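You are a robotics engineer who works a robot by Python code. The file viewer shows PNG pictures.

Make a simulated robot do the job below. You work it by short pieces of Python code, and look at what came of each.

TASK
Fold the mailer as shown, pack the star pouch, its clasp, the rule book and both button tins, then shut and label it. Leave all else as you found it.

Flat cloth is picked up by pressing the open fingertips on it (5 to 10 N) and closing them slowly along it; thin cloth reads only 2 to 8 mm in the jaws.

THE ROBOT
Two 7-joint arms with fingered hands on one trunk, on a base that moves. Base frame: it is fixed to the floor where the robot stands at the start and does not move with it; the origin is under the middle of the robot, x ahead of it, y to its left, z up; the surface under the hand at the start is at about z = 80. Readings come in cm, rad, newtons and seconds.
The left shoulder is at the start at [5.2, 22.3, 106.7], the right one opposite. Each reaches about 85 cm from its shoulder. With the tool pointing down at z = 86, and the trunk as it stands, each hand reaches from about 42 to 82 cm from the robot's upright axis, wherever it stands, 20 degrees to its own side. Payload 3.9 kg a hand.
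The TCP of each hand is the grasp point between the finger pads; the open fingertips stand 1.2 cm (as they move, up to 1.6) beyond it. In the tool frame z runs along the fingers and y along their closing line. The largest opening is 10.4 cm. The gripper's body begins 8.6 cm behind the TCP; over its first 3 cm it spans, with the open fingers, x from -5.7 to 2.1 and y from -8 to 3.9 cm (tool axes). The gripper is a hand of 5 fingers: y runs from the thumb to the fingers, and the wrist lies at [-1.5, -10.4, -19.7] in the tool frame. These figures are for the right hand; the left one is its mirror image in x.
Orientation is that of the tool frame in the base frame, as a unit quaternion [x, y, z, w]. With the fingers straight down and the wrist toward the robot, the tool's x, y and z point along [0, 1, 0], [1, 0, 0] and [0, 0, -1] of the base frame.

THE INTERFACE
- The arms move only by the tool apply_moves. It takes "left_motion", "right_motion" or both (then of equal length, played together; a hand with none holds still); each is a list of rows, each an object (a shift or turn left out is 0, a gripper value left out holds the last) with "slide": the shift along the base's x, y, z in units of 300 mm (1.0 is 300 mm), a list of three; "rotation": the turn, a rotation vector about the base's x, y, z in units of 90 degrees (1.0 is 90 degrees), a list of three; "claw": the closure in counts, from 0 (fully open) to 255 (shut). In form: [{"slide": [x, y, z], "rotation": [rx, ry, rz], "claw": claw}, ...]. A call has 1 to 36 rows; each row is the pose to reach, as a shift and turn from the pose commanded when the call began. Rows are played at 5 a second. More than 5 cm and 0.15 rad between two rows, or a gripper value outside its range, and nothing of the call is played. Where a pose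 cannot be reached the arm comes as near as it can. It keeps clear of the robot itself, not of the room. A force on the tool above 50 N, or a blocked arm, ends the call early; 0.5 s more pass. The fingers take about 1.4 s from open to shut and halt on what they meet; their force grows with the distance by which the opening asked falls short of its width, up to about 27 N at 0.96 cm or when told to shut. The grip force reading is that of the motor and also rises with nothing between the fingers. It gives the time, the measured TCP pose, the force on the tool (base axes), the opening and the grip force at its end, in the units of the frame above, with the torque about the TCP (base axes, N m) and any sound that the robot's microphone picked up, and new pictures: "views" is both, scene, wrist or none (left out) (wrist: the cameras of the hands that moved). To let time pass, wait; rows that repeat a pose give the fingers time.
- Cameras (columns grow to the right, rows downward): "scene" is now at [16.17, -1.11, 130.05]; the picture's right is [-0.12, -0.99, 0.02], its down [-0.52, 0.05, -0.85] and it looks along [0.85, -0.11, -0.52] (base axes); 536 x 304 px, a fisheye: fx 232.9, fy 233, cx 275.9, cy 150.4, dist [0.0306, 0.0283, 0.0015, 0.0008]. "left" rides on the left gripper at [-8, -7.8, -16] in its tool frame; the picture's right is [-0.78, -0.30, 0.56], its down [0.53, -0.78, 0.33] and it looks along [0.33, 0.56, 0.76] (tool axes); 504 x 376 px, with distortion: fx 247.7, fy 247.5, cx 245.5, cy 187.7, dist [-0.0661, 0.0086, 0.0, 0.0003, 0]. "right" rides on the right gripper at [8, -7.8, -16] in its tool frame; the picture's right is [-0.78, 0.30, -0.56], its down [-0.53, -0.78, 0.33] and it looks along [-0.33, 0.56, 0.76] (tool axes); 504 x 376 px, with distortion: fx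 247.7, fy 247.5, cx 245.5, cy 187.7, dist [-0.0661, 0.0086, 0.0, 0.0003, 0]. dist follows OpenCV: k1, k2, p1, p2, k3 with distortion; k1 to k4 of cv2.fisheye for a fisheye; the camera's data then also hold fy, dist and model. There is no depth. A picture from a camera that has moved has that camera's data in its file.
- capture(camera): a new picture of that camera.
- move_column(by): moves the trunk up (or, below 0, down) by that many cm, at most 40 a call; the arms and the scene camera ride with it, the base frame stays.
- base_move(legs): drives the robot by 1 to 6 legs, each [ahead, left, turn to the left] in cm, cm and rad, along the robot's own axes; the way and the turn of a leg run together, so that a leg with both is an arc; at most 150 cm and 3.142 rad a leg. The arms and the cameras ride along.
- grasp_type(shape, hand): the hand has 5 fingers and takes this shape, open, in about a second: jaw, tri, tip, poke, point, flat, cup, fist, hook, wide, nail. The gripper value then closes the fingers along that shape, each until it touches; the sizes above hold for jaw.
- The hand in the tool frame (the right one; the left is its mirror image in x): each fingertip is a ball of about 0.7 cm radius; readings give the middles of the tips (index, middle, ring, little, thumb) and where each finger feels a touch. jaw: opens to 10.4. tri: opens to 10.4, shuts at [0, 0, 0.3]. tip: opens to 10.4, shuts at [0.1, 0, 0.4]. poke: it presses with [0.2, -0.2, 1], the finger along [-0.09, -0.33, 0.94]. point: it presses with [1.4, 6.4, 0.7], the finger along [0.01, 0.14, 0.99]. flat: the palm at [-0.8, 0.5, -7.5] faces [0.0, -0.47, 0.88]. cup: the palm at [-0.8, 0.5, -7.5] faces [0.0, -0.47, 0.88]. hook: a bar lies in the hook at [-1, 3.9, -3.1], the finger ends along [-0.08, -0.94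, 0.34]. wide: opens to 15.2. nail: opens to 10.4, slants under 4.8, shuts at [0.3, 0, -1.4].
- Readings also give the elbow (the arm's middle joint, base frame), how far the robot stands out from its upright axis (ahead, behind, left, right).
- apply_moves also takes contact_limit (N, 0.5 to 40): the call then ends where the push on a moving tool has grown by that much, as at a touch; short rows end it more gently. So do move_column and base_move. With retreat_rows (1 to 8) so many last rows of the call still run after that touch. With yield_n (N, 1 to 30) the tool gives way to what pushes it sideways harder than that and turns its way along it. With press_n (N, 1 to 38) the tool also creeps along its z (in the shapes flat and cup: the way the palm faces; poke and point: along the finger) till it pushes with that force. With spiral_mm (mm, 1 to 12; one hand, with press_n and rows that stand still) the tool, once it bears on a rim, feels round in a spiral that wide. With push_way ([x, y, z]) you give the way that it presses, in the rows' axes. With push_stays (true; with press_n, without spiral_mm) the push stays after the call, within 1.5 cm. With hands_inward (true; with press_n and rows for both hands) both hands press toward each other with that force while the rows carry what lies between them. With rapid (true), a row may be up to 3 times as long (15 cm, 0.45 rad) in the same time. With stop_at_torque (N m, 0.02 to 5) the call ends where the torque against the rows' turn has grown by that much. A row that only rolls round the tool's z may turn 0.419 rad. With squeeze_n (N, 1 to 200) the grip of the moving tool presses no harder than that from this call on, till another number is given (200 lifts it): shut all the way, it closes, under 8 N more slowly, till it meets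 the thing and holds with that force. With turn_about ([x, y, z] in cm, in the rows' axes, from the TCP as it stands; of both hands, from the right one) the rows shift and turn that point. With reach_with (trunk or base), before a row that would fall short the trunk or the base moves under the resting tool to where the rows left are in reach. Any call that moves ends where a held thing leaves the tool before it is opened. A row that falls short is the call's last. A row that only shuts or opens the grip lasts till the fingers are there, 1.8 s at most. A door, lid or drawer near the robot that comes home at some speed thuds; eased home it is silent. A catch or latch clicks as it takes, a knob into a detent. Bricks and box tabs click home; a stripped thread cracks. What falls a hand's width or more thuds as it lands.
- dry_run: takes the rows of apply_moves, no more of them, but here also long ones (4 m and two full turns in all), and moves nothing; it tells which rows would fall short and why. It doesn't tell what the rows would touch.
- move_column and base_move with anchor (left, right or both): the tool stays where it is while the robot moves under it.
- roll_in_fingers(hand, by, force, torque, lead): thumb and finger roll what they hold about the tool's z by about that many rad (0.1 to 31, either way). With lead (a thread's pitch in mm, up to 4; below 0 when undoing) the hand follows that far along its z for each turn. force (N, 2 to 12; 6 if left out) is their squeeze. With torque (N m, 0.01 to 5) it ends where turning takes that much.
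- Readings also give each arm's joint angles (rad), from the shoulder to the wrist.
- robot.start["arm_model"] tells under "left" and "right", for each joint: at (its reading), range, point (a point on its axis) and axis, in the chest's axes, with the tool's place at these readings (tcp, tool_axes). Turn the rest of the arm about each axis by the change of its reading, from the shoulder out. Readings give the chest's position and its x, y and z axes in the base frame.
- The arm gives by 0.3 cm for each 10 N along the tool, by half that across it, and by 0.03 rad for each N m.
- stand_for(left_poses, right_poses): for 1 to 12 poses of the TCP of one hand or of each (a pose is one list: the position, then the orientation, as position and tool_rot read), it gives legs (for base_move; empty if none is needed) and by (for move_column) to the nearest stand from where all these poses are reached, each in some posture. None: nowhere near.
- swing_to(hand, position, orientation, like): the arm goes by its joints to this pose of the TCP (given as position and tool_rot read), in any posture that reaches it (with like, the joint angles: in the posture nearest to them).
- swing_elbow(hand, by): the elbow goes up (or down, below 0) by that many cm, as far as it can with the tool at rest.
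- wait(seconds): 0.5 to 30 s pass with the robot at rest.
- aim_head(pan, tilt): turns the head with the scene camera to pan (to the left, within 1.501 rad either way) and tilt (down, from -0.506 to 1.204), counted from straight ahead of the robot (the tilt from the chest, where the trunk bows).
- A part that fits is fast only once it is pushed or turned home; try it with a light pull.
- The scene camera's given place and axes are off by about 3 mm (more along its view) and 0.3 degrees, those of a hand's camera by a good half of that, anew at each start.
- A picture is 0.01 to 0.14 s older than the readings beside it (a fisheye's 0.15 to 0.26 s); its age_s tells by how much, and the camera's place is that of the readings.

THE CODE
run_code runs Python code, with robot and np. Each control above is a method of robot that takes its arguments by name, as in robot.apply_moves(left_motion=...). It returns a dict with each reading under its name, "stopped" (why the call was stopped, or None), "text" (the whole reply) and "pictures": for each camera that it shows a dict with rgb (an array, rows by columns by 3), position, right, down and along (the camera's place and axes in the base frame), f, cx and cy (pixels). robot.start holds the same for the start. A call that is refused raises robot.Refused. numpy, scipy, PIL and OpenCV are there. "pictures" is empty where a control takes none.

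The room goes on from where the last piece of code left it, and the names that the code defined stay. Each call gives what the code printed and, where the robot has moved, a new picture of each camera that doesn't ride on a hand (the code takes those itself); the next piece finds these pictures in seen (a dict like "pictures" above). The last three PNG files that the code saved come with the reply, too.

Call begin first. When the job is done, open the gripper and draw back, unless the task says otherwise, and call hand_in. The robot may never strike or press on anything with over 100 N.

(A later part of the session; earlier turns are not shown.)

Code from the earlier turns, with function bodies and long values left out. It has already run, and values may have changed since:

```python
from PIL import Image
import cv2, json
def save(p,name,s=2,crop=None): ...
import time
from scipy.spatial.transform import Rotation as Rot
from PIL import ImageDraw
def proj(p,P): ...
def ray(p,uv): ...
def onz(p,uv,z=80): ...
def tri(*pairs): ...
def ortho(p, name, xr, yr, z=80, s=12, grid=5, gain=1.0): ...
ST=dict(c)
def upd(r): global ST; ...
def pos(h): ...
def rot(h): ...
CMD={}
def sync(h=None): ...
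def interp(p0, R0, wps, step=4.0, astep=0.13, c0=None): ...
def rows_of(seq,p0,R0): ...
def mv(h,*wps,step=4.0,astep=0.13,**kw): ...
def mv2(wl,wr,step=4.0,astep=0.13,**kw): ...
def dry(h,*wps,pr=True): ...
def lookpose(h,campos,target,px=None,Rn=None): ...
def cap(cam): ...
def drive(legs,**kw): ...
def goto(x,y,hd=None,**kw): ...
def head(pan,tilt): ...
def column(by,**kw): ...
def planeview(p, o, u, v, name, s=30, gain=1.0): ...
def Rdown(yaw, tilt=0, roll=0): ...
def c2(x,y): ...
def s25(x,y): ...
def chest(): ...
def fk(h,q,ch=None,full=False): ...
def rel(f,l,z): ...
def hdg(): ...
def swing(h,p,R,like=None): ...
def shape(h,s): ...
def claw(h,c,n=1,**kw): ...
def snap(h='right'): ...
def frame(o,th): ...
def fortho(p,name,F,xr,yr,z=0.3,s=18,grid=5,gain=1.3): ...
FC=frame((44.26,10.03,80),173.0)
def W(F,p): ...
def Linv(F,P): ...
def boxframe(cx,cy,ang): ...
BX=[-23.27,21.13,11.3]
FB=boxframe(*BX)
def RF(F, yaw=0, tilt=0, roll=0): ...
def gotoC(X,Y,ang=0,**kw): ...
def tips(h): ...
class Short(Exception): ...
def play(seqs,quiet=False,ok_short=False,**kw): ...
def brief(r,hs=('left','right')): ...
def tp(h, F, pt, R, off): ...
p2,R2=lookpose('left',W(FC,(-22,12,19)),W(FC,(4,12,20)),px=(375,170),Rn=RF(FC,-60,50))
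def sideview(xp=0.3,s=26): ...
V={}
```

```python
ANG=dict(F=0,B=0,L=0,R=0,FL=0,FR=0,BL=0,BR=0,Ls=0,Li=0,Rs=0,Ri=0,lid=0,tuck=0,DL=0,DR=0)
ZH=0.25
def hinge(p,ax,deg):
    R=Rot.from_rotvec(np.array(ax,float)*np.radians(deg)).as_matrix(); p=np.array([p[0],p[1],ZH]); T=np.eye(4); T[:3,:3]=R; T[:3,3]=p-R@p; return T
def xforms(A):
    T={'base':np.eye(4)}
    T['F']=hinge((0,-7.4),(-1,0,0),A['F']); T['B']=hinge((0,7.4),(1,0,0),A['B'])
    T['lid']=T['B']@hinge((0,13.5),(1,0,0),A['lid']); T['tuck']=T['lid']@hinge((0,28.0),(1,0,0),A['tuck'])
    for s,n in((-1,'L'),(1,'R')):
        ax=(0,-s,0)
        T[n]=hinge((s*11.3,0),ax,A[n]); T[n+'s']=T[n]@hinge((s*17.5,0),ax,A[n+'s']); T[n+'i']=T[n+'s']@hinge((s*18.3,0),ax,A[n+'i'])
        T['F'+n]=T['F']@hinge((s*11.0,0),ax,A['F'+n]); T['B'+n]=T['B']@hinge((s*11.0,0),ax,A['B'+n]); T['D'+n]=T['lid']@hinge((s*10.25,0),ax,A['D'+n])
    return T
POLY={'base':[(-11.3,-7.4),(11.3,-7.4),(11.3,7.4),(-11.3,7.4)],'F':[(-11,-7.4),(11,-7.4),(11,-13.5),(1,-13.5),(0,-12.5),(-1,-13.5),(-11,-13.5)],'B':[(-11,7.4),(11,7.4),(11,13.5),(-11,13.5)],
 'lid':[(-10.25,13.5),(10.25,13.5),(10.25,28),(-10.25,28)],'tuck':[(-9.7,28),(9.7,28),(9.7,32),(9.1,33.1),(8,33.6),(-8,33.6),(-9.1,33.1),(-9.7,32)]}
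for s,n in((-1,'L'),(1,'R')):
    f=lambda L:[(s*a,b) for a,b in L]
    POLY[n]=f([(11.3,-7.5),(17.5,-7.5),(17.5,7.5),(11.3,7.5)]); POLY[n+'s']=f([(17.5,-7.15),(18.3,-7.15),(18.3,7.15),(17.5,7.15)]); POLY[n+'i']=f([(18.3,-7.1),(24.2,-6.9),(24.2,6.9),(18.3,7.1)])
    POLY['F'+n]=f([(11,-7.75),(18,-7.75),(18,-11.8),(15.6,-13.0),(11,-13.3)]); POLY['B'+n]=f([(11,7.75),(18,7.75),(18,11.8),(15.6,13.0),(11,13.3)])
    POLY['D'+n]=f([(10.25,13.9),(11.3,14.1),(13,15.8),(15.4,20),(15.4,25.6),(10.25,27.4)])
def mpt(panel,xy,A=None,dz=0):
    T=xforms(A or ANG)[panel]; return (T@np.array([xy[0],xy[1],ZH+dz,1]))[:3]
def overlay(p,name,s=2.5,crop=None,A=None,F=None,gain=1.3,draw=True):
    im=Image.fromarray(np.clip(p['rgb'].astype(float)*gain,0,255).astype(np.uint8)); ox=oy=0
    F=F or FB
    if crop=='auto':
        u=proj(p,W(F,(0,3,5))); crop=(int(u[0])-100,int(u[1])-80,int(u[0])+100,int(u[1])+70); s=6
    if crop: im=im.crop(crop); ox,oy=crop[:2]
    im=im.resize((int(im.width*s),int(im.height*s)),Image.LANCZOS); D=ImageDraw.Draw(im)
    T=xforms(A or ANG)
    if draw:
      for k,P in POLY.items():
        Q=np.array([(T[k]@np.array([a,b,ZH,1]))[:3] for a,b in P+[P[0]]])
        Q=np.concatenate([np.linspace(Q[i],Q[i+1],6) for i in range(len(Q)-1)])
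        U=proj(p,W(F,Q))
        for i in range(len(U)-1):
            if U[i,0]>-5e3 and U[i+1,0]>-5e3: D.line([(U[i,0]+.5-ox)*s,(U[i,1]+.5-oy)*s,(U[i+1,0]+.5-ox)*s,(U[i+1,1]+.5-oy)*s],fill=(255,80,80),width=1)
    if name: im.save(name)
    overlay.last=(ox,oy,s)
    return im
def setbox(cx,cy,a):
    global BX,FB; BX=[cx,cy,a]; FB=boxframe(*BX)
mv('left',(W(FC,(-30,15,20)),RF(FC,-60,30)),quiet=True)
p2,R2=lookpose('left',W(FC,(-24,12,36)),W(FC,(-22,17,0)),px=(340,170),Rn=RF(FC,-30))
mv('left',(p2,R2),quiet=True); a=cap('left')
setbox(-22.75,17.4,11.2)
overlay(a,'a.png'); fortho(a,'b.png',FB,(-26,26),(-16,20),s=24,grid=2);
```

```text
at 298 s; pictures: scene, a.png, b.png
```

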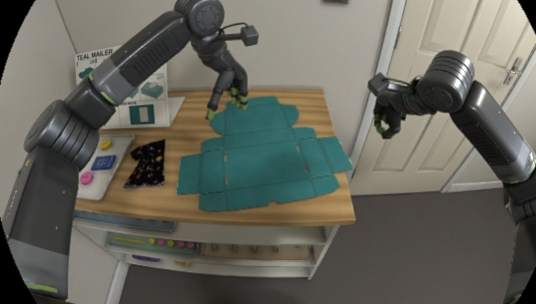

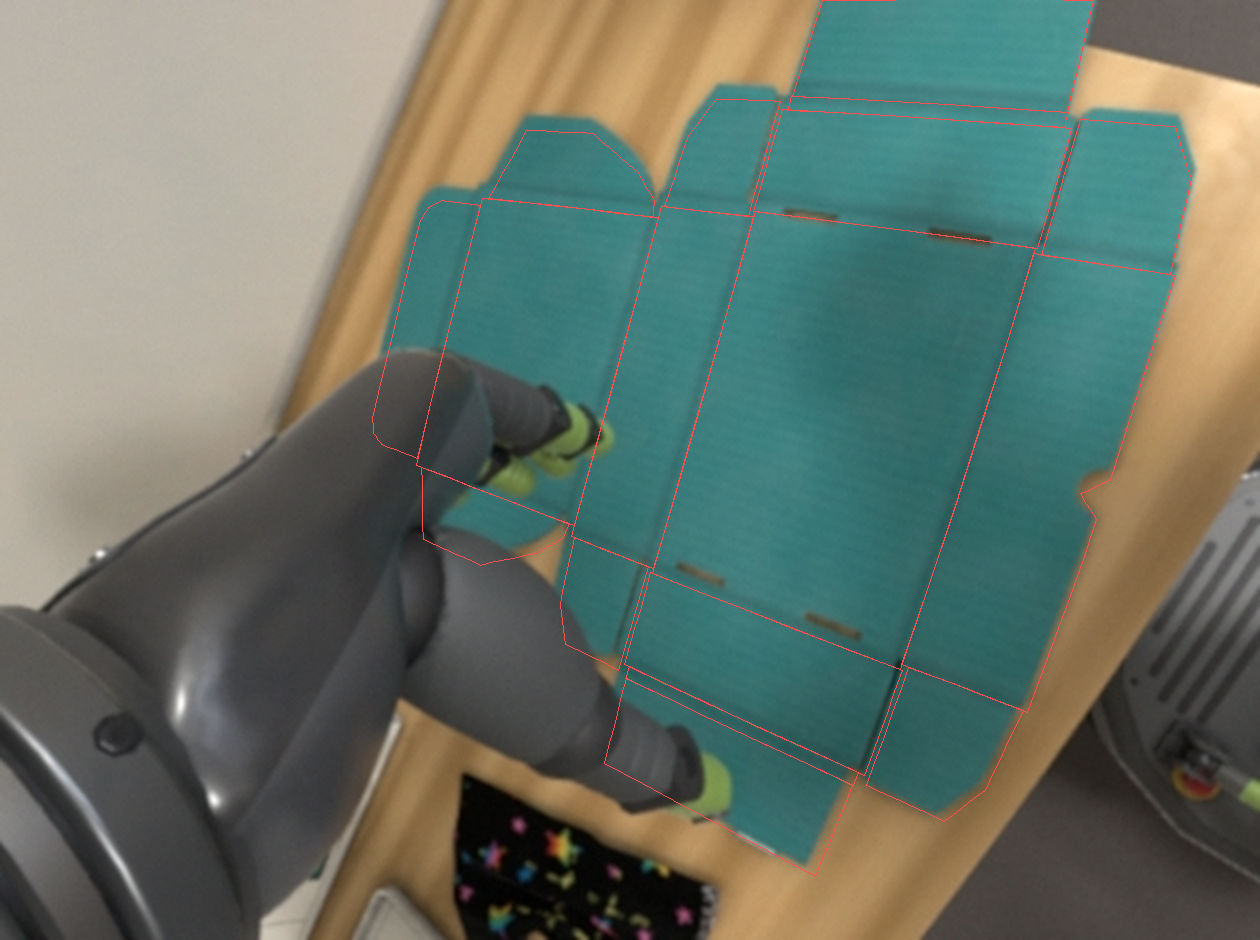

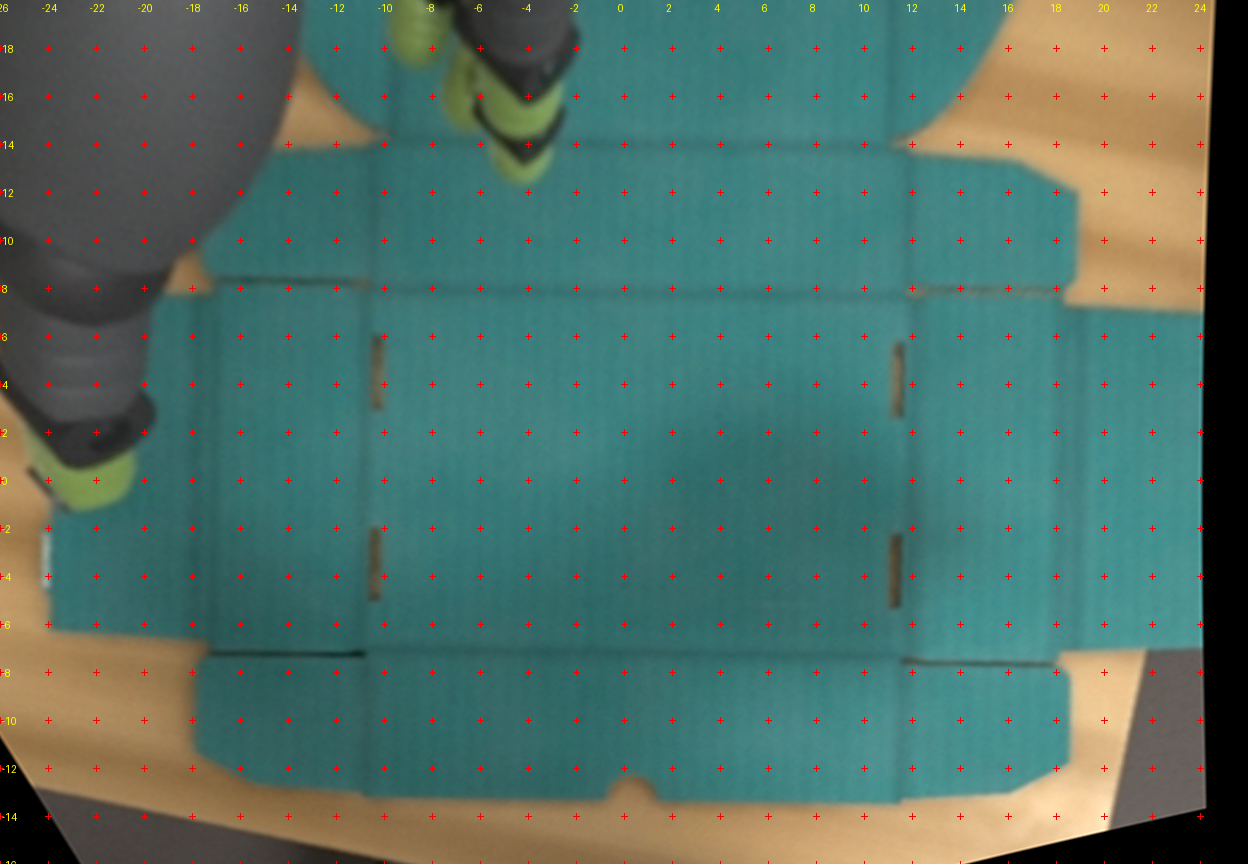

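```python
def shiftbox(dx,dy,da=0):
    c=Linv(FC,W(FB,(dx,dy,0))); setbox(c[0],c[1],BX[2]+da); print('BX',np.array(BX))
shiftbox(0.45,0.3,-0.7)
def B(p): return Linv(FB,p)
POKE={'left':np.array([-0.25,0.1,0.35]),'right':np.array([0.25,0.1,0.35])}
def hold(h,pt,R,off=None,n=6,hi=8):
    off=POKE[h] if off is None else off
    mv(h,tp(h,FB,(pt[0],pt[1],hi),R,off),tp(h,FB,(pt[0],pt[1],2.0),R,off),quiet=True)
    mv(h,tp(h,FB,(pt[0],pt[1],0.3),R,off),step=0.25,contact_limit=3,quiet=True)
    r=mv(h,(None,None,None,6),press_n=n,push_way=[0,0,-1],push_stays=True,quiet=True); print('hold',B(tips(h)[0]),r[h+'_contact_force'])
shape('left','poke')
mv('right',(W(FC,(2,4,12)),RF(FC,10),138),quiet=True)
hold('left',(-7,2),RF(FB,-65))
TH=np.array([0.14,-3.16,-1.41]); R=RF(FB,0,6)
mv('right',tp('right',FB,(6,-14.9,6),R,TH),tp('right',FB,(6,-14.9,1.8),R,TH),quiet=True)
r=mv('right',tp('right',FB,(6,-14.9,0),R,TH),step=0.2,contact_limit=2.5)
r=mv('right',(None,None,None,5),press_n=3,push_way=[0,0,-1]); print(B(tips('right')))
save(cap('left'),'a.png',2); save(cap('right'),'b.png',2)
```

```text
BX [-22.37  17.78  10.5 ]
left poke [[-0.35, -0.16, 0.25], [0.91, -0.32, -4.19], [2.48, -0.7, -5.0], [3.8, -0.89, -5.59], [-1.44, 0.3, -3.6]] 0.0 [72.12, -11.2, 98.25] None
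hold [-7.16  1.76  1.3 ] [0.7, 0.1, 3.1]
t=312.8 STOP stopped in row 8 (right hand): the force on the tool changed by as muc
 r C=[-14.33   7.43  -0.26] F=[-0.19 -0.12  0.7 ] T=[-0.03 -0.01  0.  ] gap=4.85 gf=0.0
  # left_still pressing with: 6
  # left_touch: [[-0.52, 0.58, 1.09], -, -, -, -]
t=314.3
 r C=[-14.29   7.43  -0.28] F=[-0.29 -0.94  2.4 ] T=[-0.06 -0.01  0.  ] gap=4.84 gf=0.0
  # left_mean force: [0.35, 0.5, 6.28]
  # left_still pressing with: 6
  # left_touch: [[-0.48, 0.45, 1.13], -, -, -, -]
  # right_mean force: [0.23, 0.3, 2.91]
  # right_touch: [-, -, -, -, [-0.19, -3.05, -0.54]]
[[  5.95  -8.68   1.4 ]
 [  6.91 -12.53   4.36]
 [  8.53 -12.92   5.17]
 [  9.62 -13.13   5.78]
 [  5.93 -14.96   0.78]]
at 314 s; pictures: scene, a.png, b.png
```

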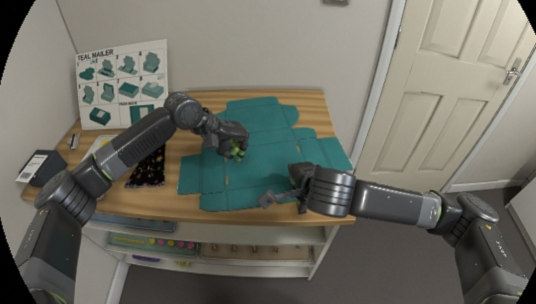

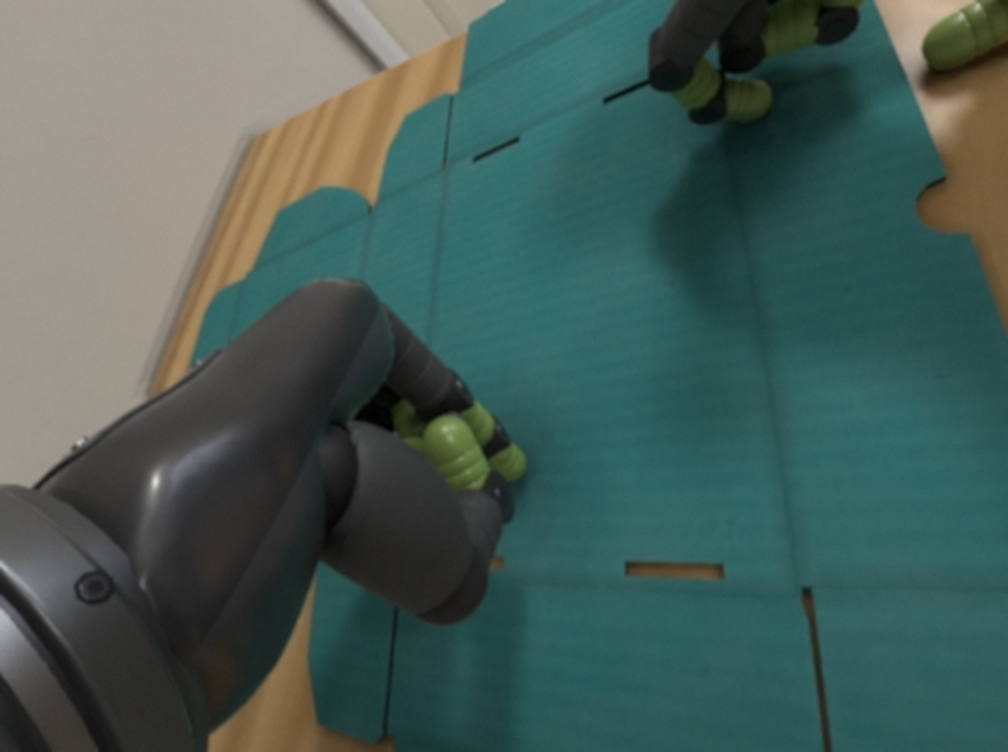

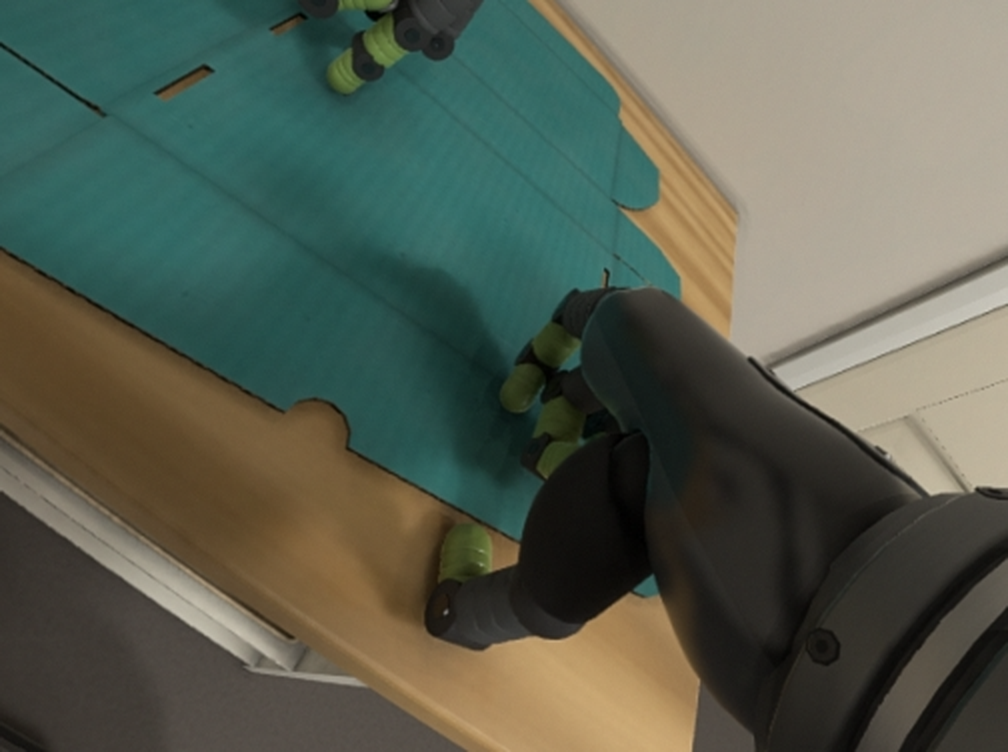

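```python
r=mv('right',(pos('right')+FB[1]@[0,1.8,0],None),step=0.15,press_n=3,push_way=[0,0,-1]); print(B(tips('right')))
overlay(cap('left'),'a.png',2); overlay(cap('right'),'b.png',2)
```

```text
t=317.3
 r C=[-14.58   9.11  -0.3 ] F=[ 1.61 -1.62  0.  ] T=[ 0.02 -0.01  0.05] gap=4.75 gf=0.1
  # left_still pressing with: 6
  # left_touch: [[-0.48, 0.49, 1.12], -, -, -, -]
  # right_touch: [-, -, -, -, [-0.09, -2.62, -0.6]]
[[  5.96  -6.98   1.38]
 [  6.92 -10.83   4.35]
 [  8.54 -11.21   5.16]
 [  9.62 -11.42   5.77]
 [  5.92 -13.19   0.89]]
at 317 s; pictures: scene, a.png, b.png
```

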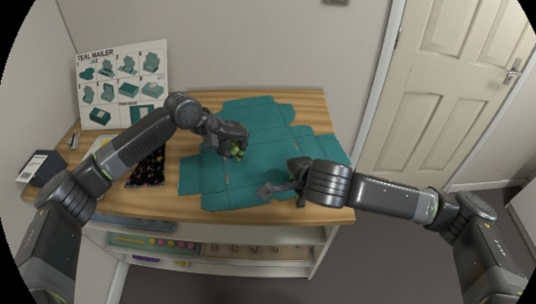

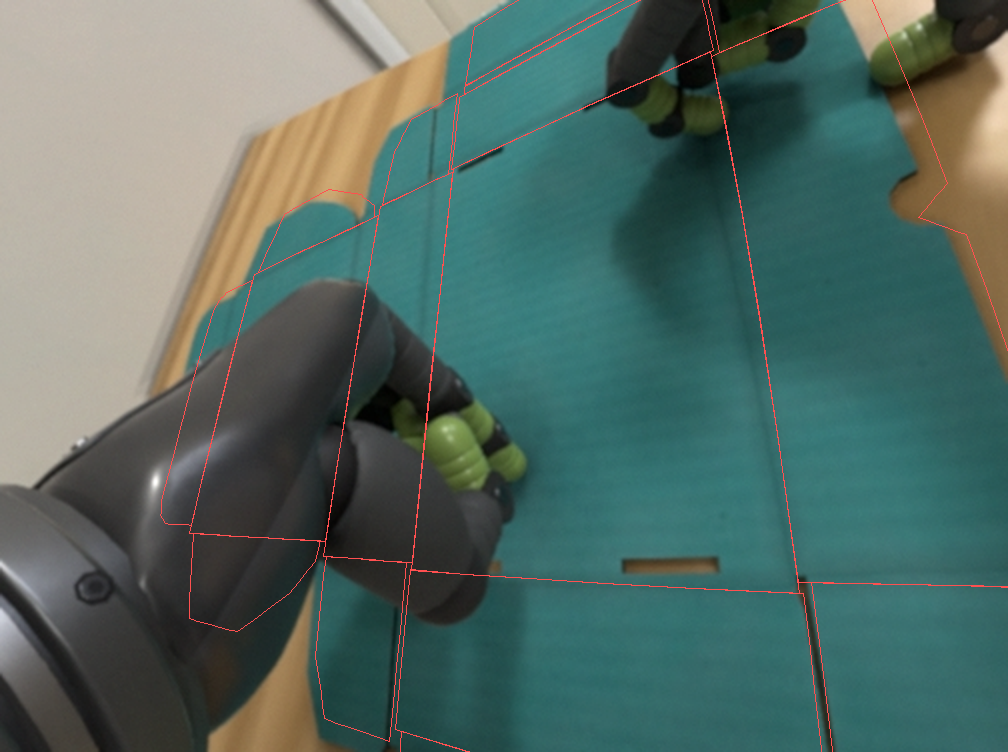

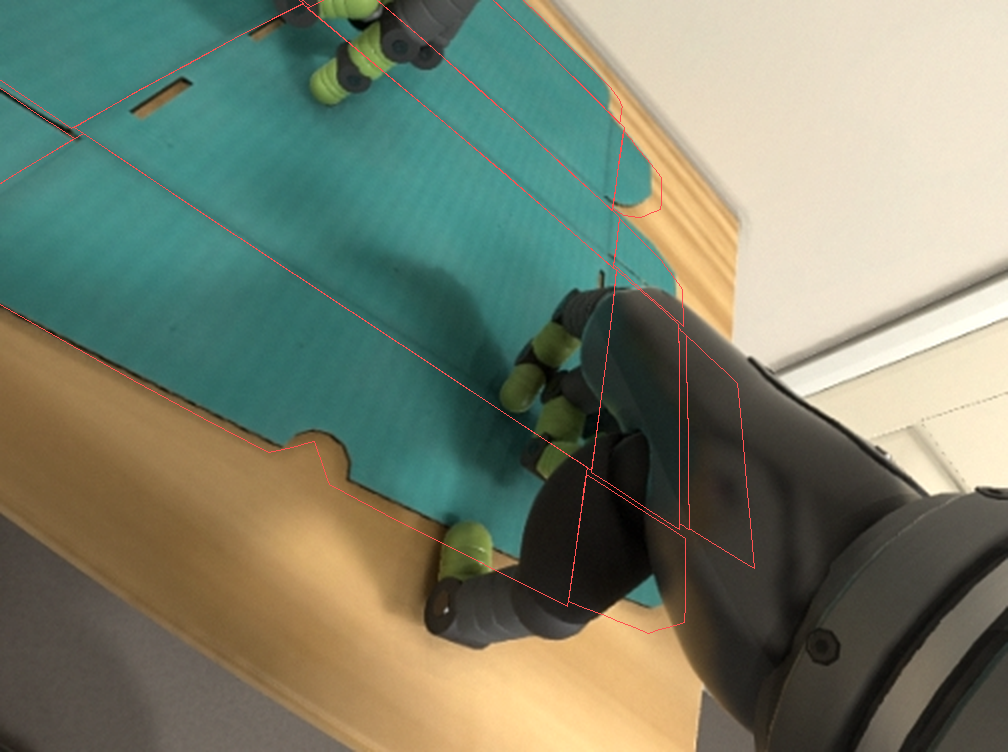

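```python
from scipy.optimize import minimize
def masks(p):
    im=cv2.GaussianBlur(p['rgb'],(3,3),0.7).astype(float); r,g,b=im[...,0],im[...,1],im[...,2]
    teal=(g>r*1.35+3)&(b>r*1.25+3)&(g>22)
    lum=im.mean(-1)
    bg=(~teal)&(((r>g*1.1)&(g>b*1.2)&(lum>55))|((lum>115)&(b>0.75*g)))
    return teal,bg
def render(p,bx,A,ss=3):
    F=boxframe(*bx); T=xforms(A); H,Wd=p['rgb'].shape[:2]; m=np.zeros((H*ss,Wd*ss),np.uint8)
    for k,P in POLY.items():
        Q=np.c_[np.array(P+[P[0]]),np.full(len(P)+1,ZH),np.ones(len(P)+1)]@T[k].T
        Q=np.concatenate([np.linspace(Q[i,:3],Q[i+1,:3],5)[:-1] for i in range(len(Q)-1)])
        U=proj(p,W(F,Q)); U=U[U[:,0]>-5e3]
        if len(U)>2: cv2.fillPoly(m,[np.round(((U+.5)*ss-.5)*8).astype(np.int32)],255,shift=3)
    return cv2.resize(m,(Wd,H),interpolation=cv2.INTER_AREA)/255.
def fit(pics,angs=(),pose=True,apply=True,st=(0.8,0.8,2.5),ast=12):
    MS=[masks(p) for p in pics]
    x0=np.array((list(BX) if pose else [])+[ANG[a] for a in angs],float); sc=np.array((list(st) if pose else [])+[ast]*len(angs),float)
    def unpack(x):
        v=x0+x*sc; bx=list(v[:3]) if pose else BX; A=dict(ANG); A.update(zip(angs,v[3:] if pose else v)); return bx,A
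    def cost(x):
        bx,A=unpack(x); c=0
        for p,(t,b) in zip(pics,MS):
            m=render(p,bx,A); c+=((1-m)*t).sum()+(m*b).sum()
        return c+2*np.sum(x**2)
    n=len(x0); x=np.zeros(n)
    for k in (1,0.4):
        res=minimize(cost,x,method='Nelder-Mead',options=dict(initial_simplex=np.vstack([x,x+k*np.eye(n)]),xatol=0.03,fatol=1,maxfev=70*n)); x=res.x
    bx,A=unpack(x); print('fit',np.array(bx),{a:round(A[a],1) for a in angs},'cost %.0f -> %.0f'%(cost(np.zeros(n)),res.fun))
    if apply: setbox(*bx); ANG.update(A)
    return bx,A
mv('right',(pos('right')+FB[1]@[0,-1,0.3],None),(pos('right')+FB[1]@[0,-1,8],None),quiet=True)
mv2([(W(FC,(-40,18,12)),RF(FC,-25))],[(W(FC,(-5,18,14)),RF(FC,10))],quiet=True)
shape('right','poke')
a=cap('left'); b=cap('right')
```

```text
right poke [[0.22, 0.62, 0.51], [-0.91, -0.4, -4.29], [-2.43, -0.71, -4.92], [-3.78, -0.89, -5.65], [1.05, 0.11, -3.85]] 0.02 [47.06, -8.68, 93.72] None
at 322 s; pictures: scene
```

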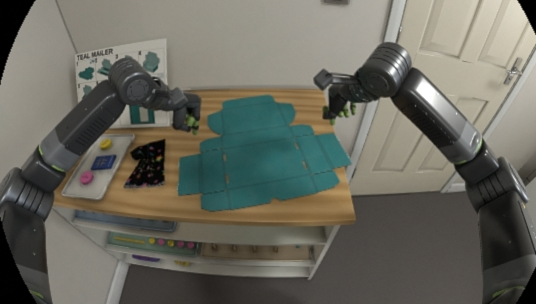

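```python
t=time.time(); fit([a,b]); print(time.time()-t)
overlay(a,'a.png',2); overlay(b,'b.png',2);
```

```text
fit [-22.63  18.33  13.01] {} cost 6051 -> 1402
3.4876723289489746
at 322 s; pictures: a.png, b.png
```

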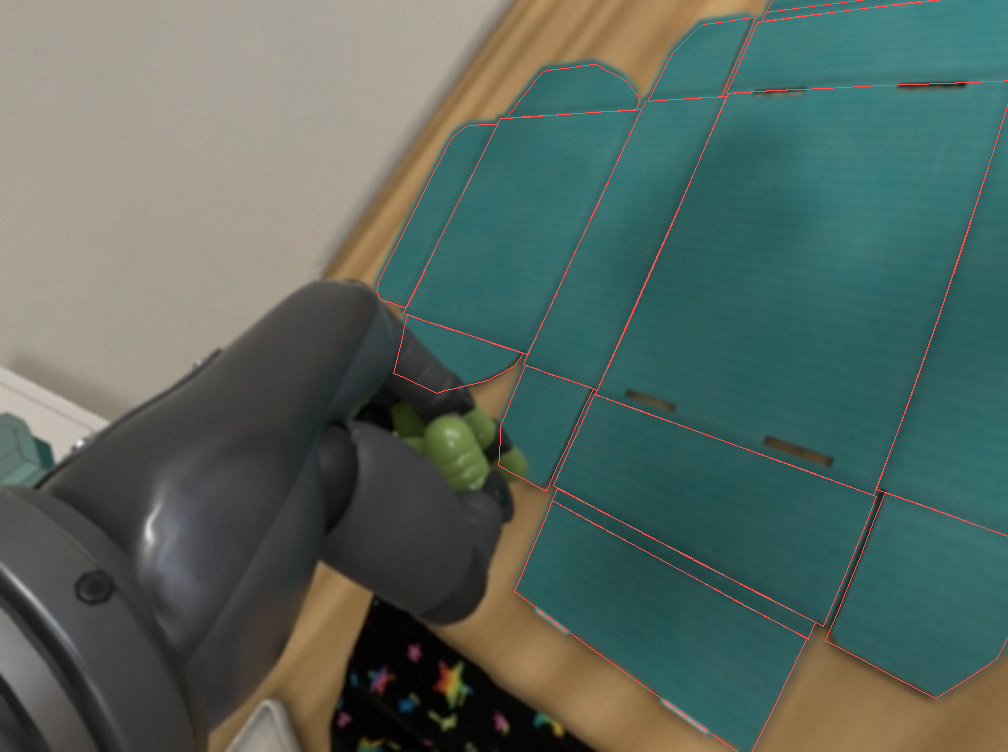

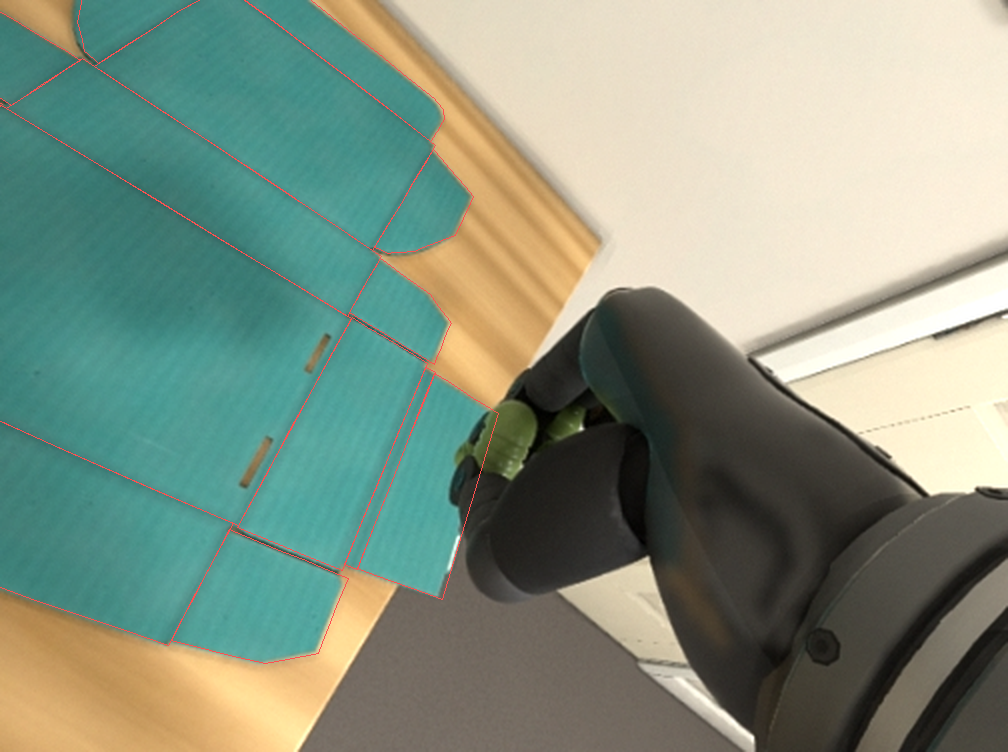

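```python
RL=RF(FC,-15); RR=RF(FC,15)
def both(F,pl,pr,RL,RR): return tp('left',F,pl,RL,POKE['left']),tp('right',F,pr,RR,POKE['right'])
l1,r1=both(FB,(-19.4,8.5,5),(19.6,8.5,5),RL,RR); l2,r2=both(FB,(-19.4,8.5,1.6),(19.6,8.5,1.6),RL,RR)
mv2([l1,l2],[r1,r2],quiet=True)
for h,x in(('left',-19.4),('right',19.6)):
    r=mv(h,tp(h,FB,(x,8.5,0.2),CMD[h][1],POKE[h]),step=0.15,contact_limit=2,quiet=True); print(B(tips(h)[0]),r[h+'_contact_force'])
zl=B(pos('left'))[2]-0.35; zr=B(pos('right'))[2]-0.35; print(zl,zr)
wl=[];wr=[]
b0=np.array(BX); b1=np.array([-12.6,5.6,0])
for t in np.linspace(0,1,7):
    F=boxframe(*(b0+(b1-b0)*t)); a_,b_=both(F,(-18.6,7.7,zl),(19.6,7.7,zr),RL,RR); wl.append(a_+(None,4)); wr.append(b_+(None,4))
r=mv2(wl,wr,step=1.0)
a=cap('left'); b=cap('right'); setbox(*b1); fit([a,b]); overlay(a,'a.png',2); overlay(b,'b.png',2);
```

```text
[-19.44   8.39   0.84] [0.5, -0.4, 1.3]
[19.33  8.61  0.82] [-0.1, 1.2, 2.2]
0.7299999999999983 0.7799999999999955
t=334.5
 l C=[-31.36  13.32   1.28] F=[-0.51 -0.77 -0.8 ] T=[ 0.01 -0.03  0.  ] gap=0.0 gf=0.1
 r C=[ 7.54 13.33  1.04] F=[-0.44 -0.56 -0.1 ] T=[0.03 0.01 0.  ] gap=0.02 gf=0.1
  # left_touch: [[-0.49, 0.39, 0.9], -, -, -, -]
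fit [-13.32   6.12   0.19] {} cost 4533 -> 1513
at 335 s; pictures: scene, a.png, b.png
```

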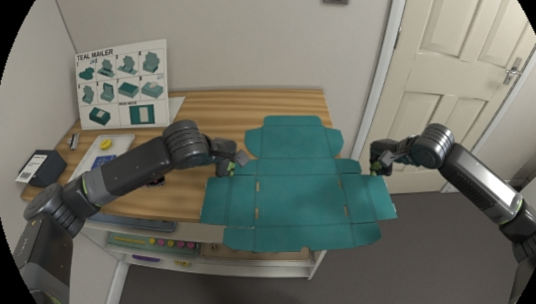

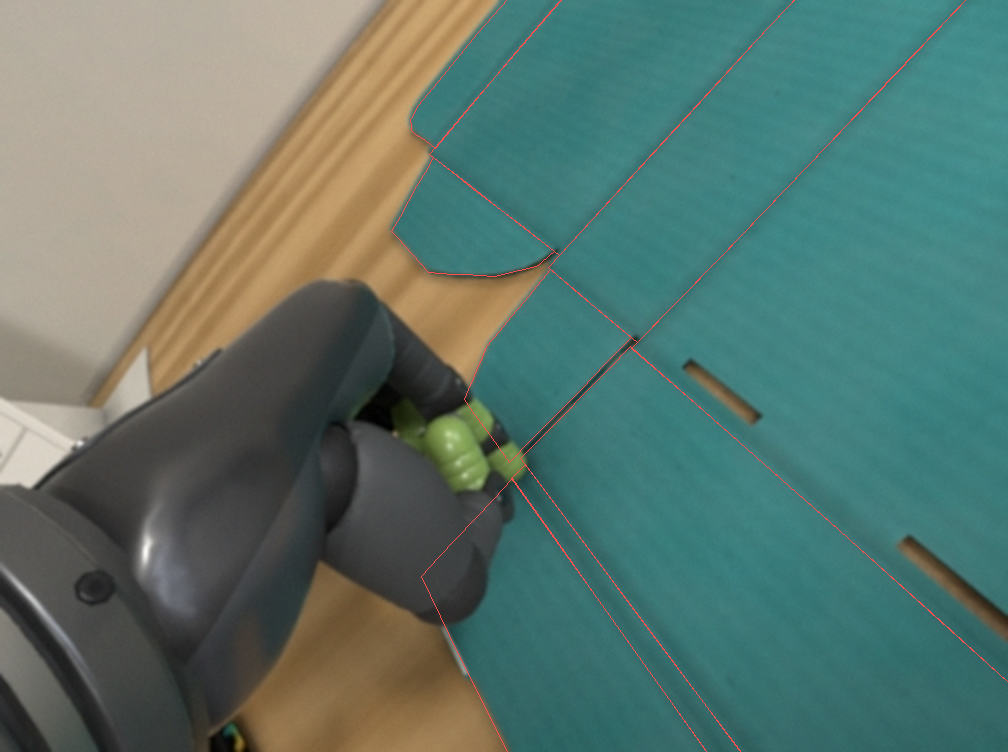

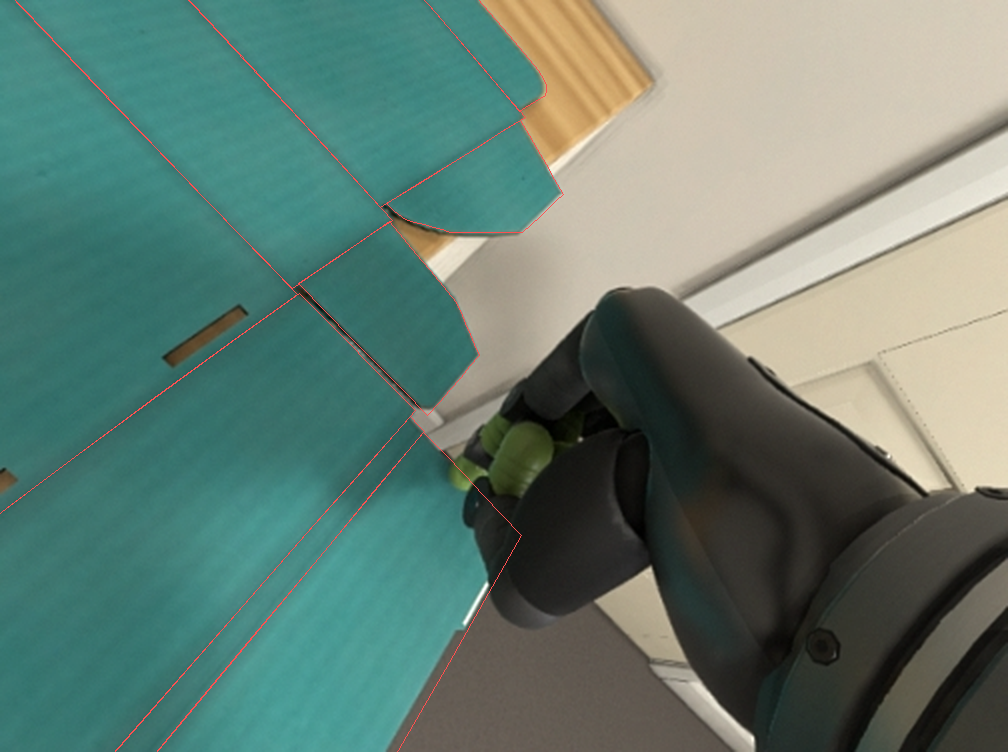

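```python
mv2([(pos('left')+FC[1]@[-0.5,0.5,10],None)],[(pos('right')+FC[1]@[0,1,10],None)],quiet=True)
gotoC(-20,-52)
shape('left','jaw'); shape('right','point')
POINT={'right':np.array([1.38,6.45,-0.08]),'left':np.array([-1.38,6.45,-0.08])}
head(0,0.7)
RH=RF(FB,-90,1.2)
dry('left',(W(FB,(0,1.5,10)),RH),(W(FB,(0,1.5,1.3)),RH))
RP=RF(FB,15,45)
def arcF(phi,x=3,rho=4.3,gap=0.95):
    a=np.radians(phi); return (x,-7.4-rho*np.cos(a)-gap*np.sin(a),ZH+rho*np.sin(a)-gap*np.cos(a))
wps=[tp('right',FB,p,RP,POINT['right']) for p in [(8,-17,10),(3,-16,-2.2),(3,-12.2,-1.8)]+[arcF(f) for f in (30,60,90,125)]]
dry('right',*wps);
```

```text
base [70.36, 59.32, -1.692] None
left jaw [[-0.5, 5.52, 0.36], [1.11, 5.67, 0.46], [2.82, 5.59, 0.16], [4.36, 4.77, -1.47], [0.09, -5.76, 0.16]] 9.95 [75.55, 4.58, 91.35] None
right point [[1.31, 5.97, 0.24], [-0.95, -0.83, -5.18], [-2.55, -0.94, -5.79], [-3.75, -1.12, -6.18], [1.76, 3.27, -2.63]] 0.02 [36.41, 8.77, 90.8] None
left 4 rows: every row is in reach
left fingertips at the last pose, as now bent (base frame): [[51.0, 2.2, 81.2], [50.5, 0.5, 81.1], [50.4, -1.2, 81.4], [50.5, -2.7, 83.3], [62.4, 0.2, 81.0]]
right 10 rows: right hand would fall short: row 2, 3, 4, 5 (row 2: joint 4 at its end (1 is at the shoulder); short by 1.5 cm and 0.052 rad; another posture of the arm reaches the last pose; with reach_with the robot looks for a place from which the rows are in reach)
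right fingertips at the last pose, as now bent (base frame): [[54.5, 8.6, 83.7], [50.9, 17.0, 83.3], [49.3, 17.3, 83.5], [48.0, 17.5, 83.8], [54.3, 12.6, 83.9]]
at 341 s; pictures: scene
```

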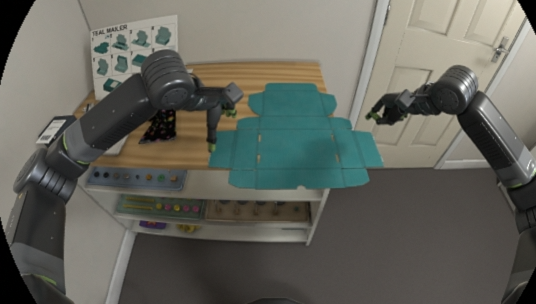

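```python
for q4 in (0.035,1.5,2.513):
    q=list(ST['right_joint angles']); q[3]=q4; P,T,pts,axs=fk('right',q,full=True); print(q4,np.linalg.norm(pts[5]-pts[1]),T.T@(pts[5]-P),T.T@(pts[6]-P))
column(8)
dry('left',(W(FB,(0,1.5,10)),RH),(W(FB,(0,1.5,1.3)),RH))
wps=[tp('right',FB,p,RP,POINT['right']) for p in [(8,-17,8),(3,-16,-2.2),(3,-12.2,-1.8)]+[arcF(f) for f in (30,60,90,125)]]
dry('right',*wps);
```

```text
0.035 63.06453755839845 [ -1.5  -10.44 -19.73] [ -1.49  -7.13 -15.33]
1.5 48.85112374771268 [ -1.5  -10.45 -19.73] [ -1.49  -7.13 -15.33]
2.513 23.397177251081022 [ -1.49 -10.45 -19.73] [ -1.49  -7.13 -15.33]
col [70.37, 60.59, 115.64] [-27.2, 11.9] None
left 4 rows: every row is in reach
left fingertips at the last pose, as now bent (base frame): [[51.0, 2.3, 81.2], [50.6, 0.6, 81.1], [50.4, -1.1, 81.4], [50.6, -2.6, 83.3], [62.5, 0.3, 81.0]]
right 10 rows: every row is in reach
right fingertips at the last pose, as now bent (base frame): [[54.4, 8.6, 83.8], [50.9, 17.0, 83.4], [49.2, 17.3, 83.5], [48.0, 17.5, 83.8], [54.2, 12.6, 83.9]]
at 343 s; pictures: scene
```

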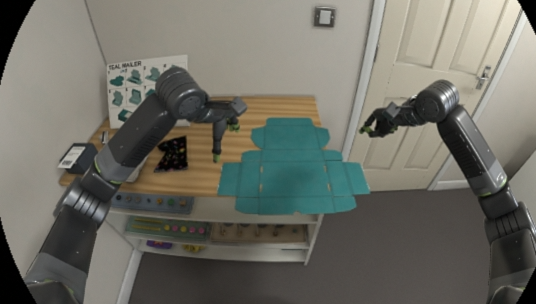

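```python
def holdjaw(h,pt,R,n=10,hi=10,cl=0):
    mv(h,(W(FB,(pt[0],pt[1],hi)),R,cl),(W(FB,(pt[0],pt[1],2.4)),R),quiet=True)
    mv(h,(W(FB,(pt[0],pt[1],0.5)),R),step=0.25,contact_limit=3,quiet=True)
    r=mv(h,(None,None,None,8),press_n=n,push_way=[0,0,-1],push_stays=True)
holdjaw('left',(0,1.5),RH)
mv('right',*wps[:2],quiet=True)
print(B(tips('right')),Linv(FC,ST['right_elbow']))
overlay(cap('left'),'a.png',2); overlay(cap('right'),'b.png',2);
```

```text
t=350.5
 l C=[-13.36   7.46   1.41] F=[-3.26 -0.5  11.7 ] T=[ 0.05 -0.22 -0.09] gap=9.71 gf=0.1
  # left_mean force: [1.81, -0.12, 8.91]
  # left_still pressing with: 10
  # left_touch: [-, [0.94, 6.17, 1.19], -, -, [-0.05, -6.01, 0.74]]
  # right_mean force: [0.03, 0.03, 0.04]
[[  2.87 -16.34  -2.65]
 [  7.43 -24.42  -3.15]
 [  9.16 -24.54  -3.07]
 [ 10.41 -24.6   -2.68]
 [  3.58 -20.48  -2.54]] [  6.97 -62.84   5.83]
at 354 s; pictures: scene, a.png, b.png
```

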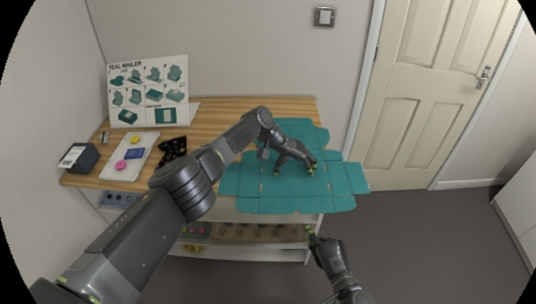

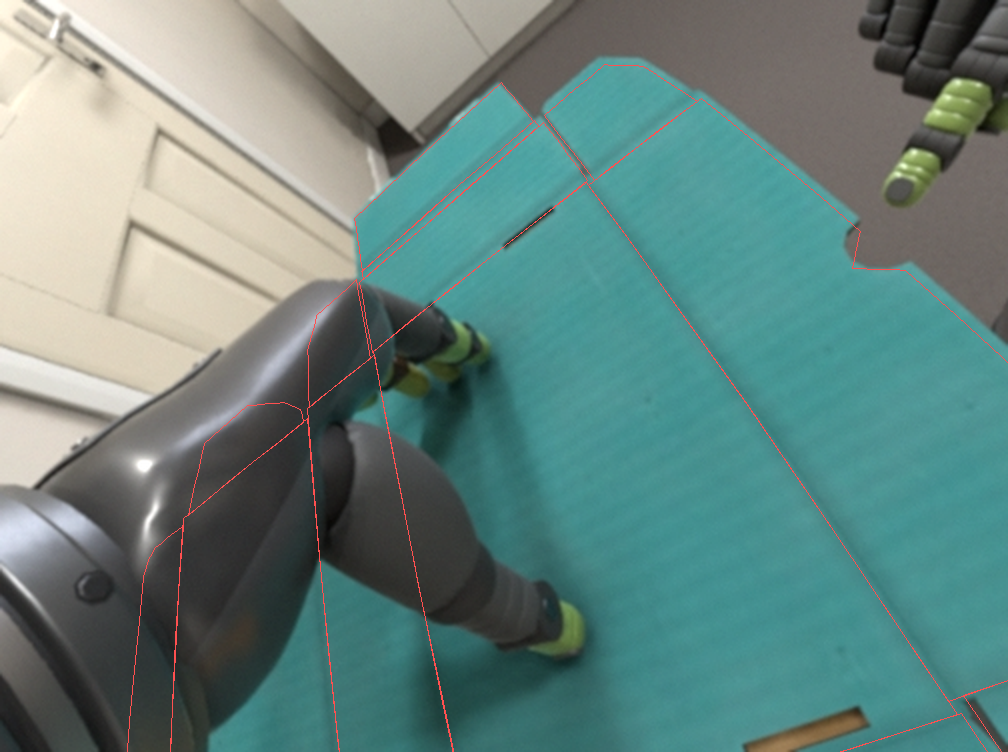

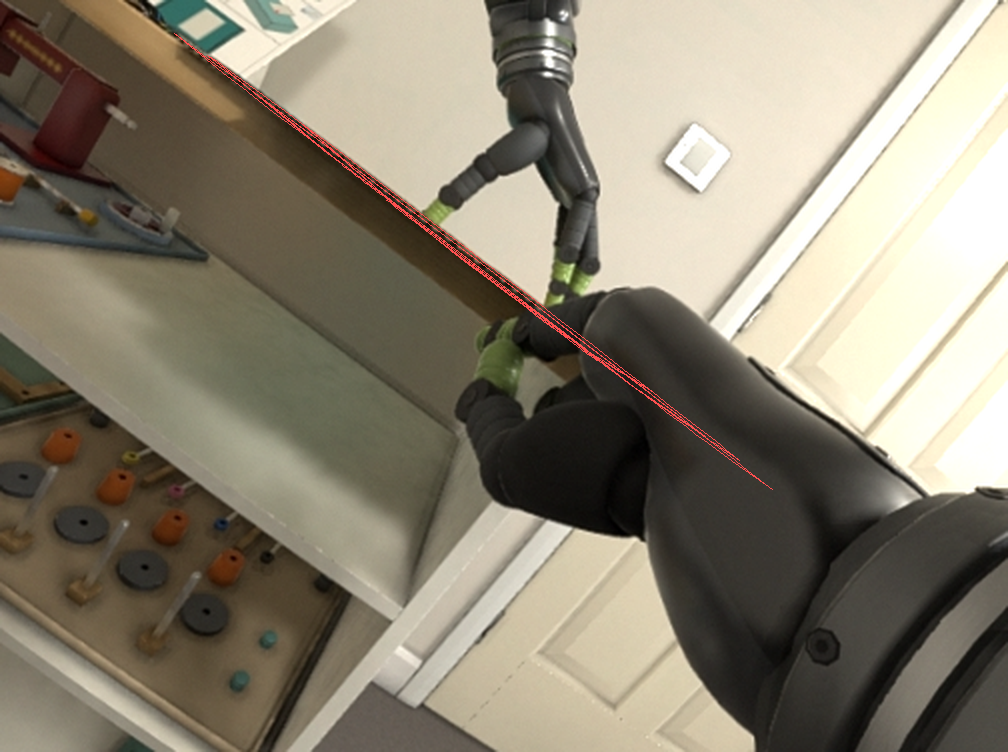

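```python
def P_(p,R=None,h='right'): return tp(h,FB,p,R or RP,POINT[h])
r=mv('right',P_((3,-12.2,-1.8)),*[P_(arcF(f)) for f in (10,20,30,45)],(None,None,None,3),step=0.6)
print(B(tips('right')[0]))
r=mv('right',*[P_(arcF(f)) for f in (60,75,90)],(None,None,None,4),step=0.6)
print(B(tips('right')[0]))
ANG['F']=90; a=cap('left'); overlay(a,'a.png',2); overlay(cap('right'),'b.png',2);
```

```text
t=360.7
 r C=[-7.67 -9.16 -1.88] F=[ 0.51 -3.36 -2.  ] T=[0.12 0.01 0.04] gap=0.02 gf=0.1
  # left_mean force: [1.62, -1.67, 11.23]
  # left_still pressing with: 10
  # left_touch: [-, [0.65, 6.21, 1.19], -, -, [-0.47, -6.35, 0.78]]
  # right_mean force: [-1.32, 3.31, -3.38]
  # right_touch: [[1.37, 6.65, -1.78], -, -, -, -]
[  3.1  -11.45   2.38]
t=363.3
 r C=[-7.73 -6.52  0.06] F=[ 2.43 -8.27 -3.5 ] T=[0.17 0.03 0.07] gap=9.59 gf=0.0
  # left_mean force: [-0.71, -6.15, 11.55]
  # left_still pressing with: 10
  # left_touch: [[-0.57, 5.72, 0.9], [0.63, 6.17, 1.09], -, -, [-0.06, -6.46, 0.86]]
  # right_mean force: [-1.3, 8.64, -3.64]
  # right_touch: [[0.99, 6.94, 0.52], -, -, -, -]
[ 3.02 -8.79  4.55]
at 364 s; pictures: scene, a.png, b.png
```

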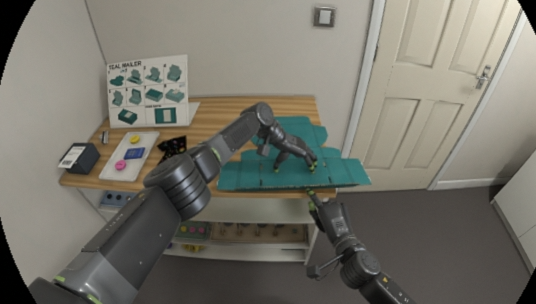

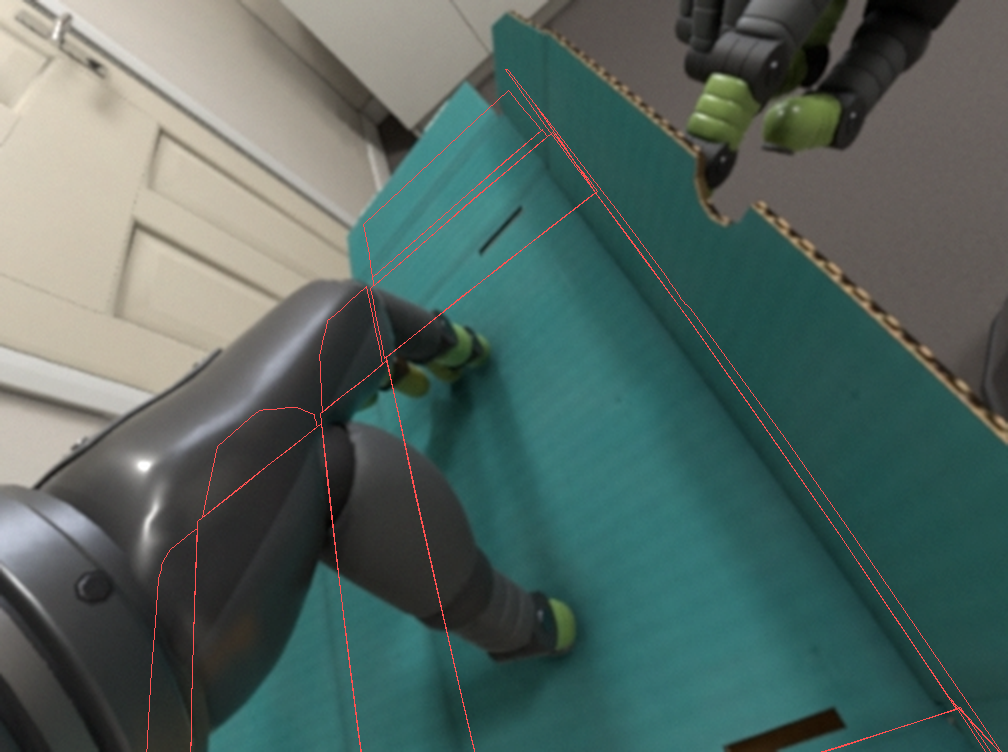

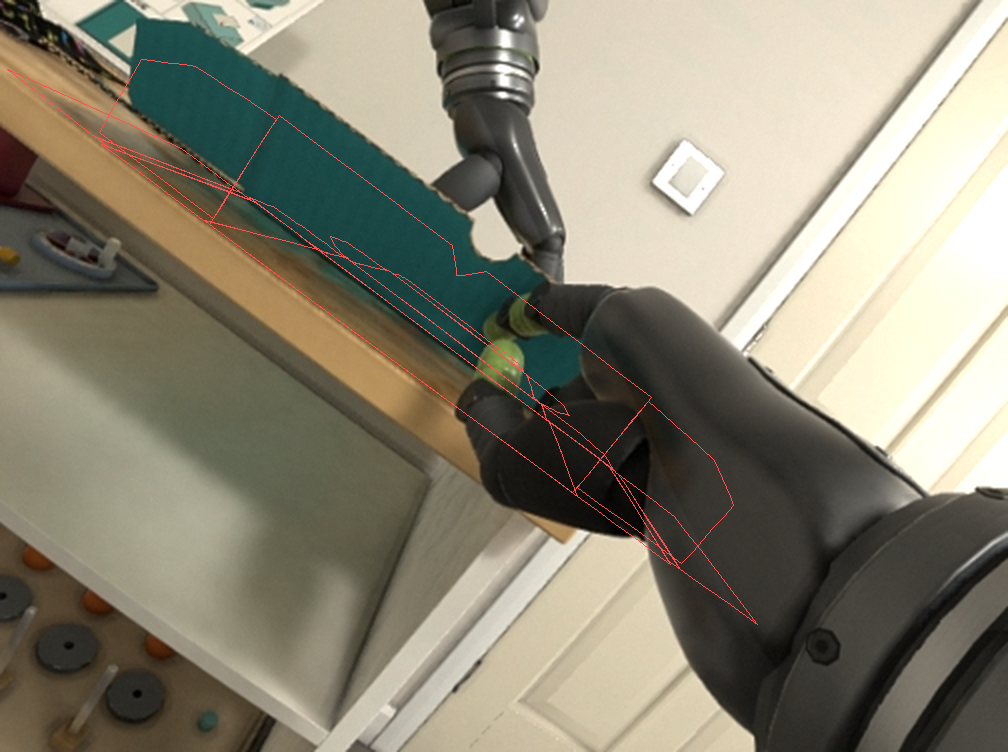

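```python
r=mv('right',*[P_(arcF(f,rho=5)) for f in (70,50,30)],P_((3,-16,1)),step=0.8)
a=cap('left'); b=cap('right'); ANG['F']=40; shiftbox(0,1.0); fit([a,b],['F'])
overlay(a,'a.png',2); overlay(b,'b.png',2);
```

```text
t=369.5
 r C=[ -7.88 -13.99  -3.11] F=[ 0.27  0.24 -0.2 ] T=[ 0.01 -0.02  0.01] gap=0.0 gf=0.0
  # left_still pressing with: 10
  # left_touch: [-, [0.85, 6.26, 1.2], -, -, [-0.5, -6.23, 0.81]]
BX [-13.32   7.12   0.19]
fit [-11.78   4.28  10.27] {'F': np.float64(26.4)} cost 6885 -> 1242
at 370 s; pictures: scene, a.png, b.png
```

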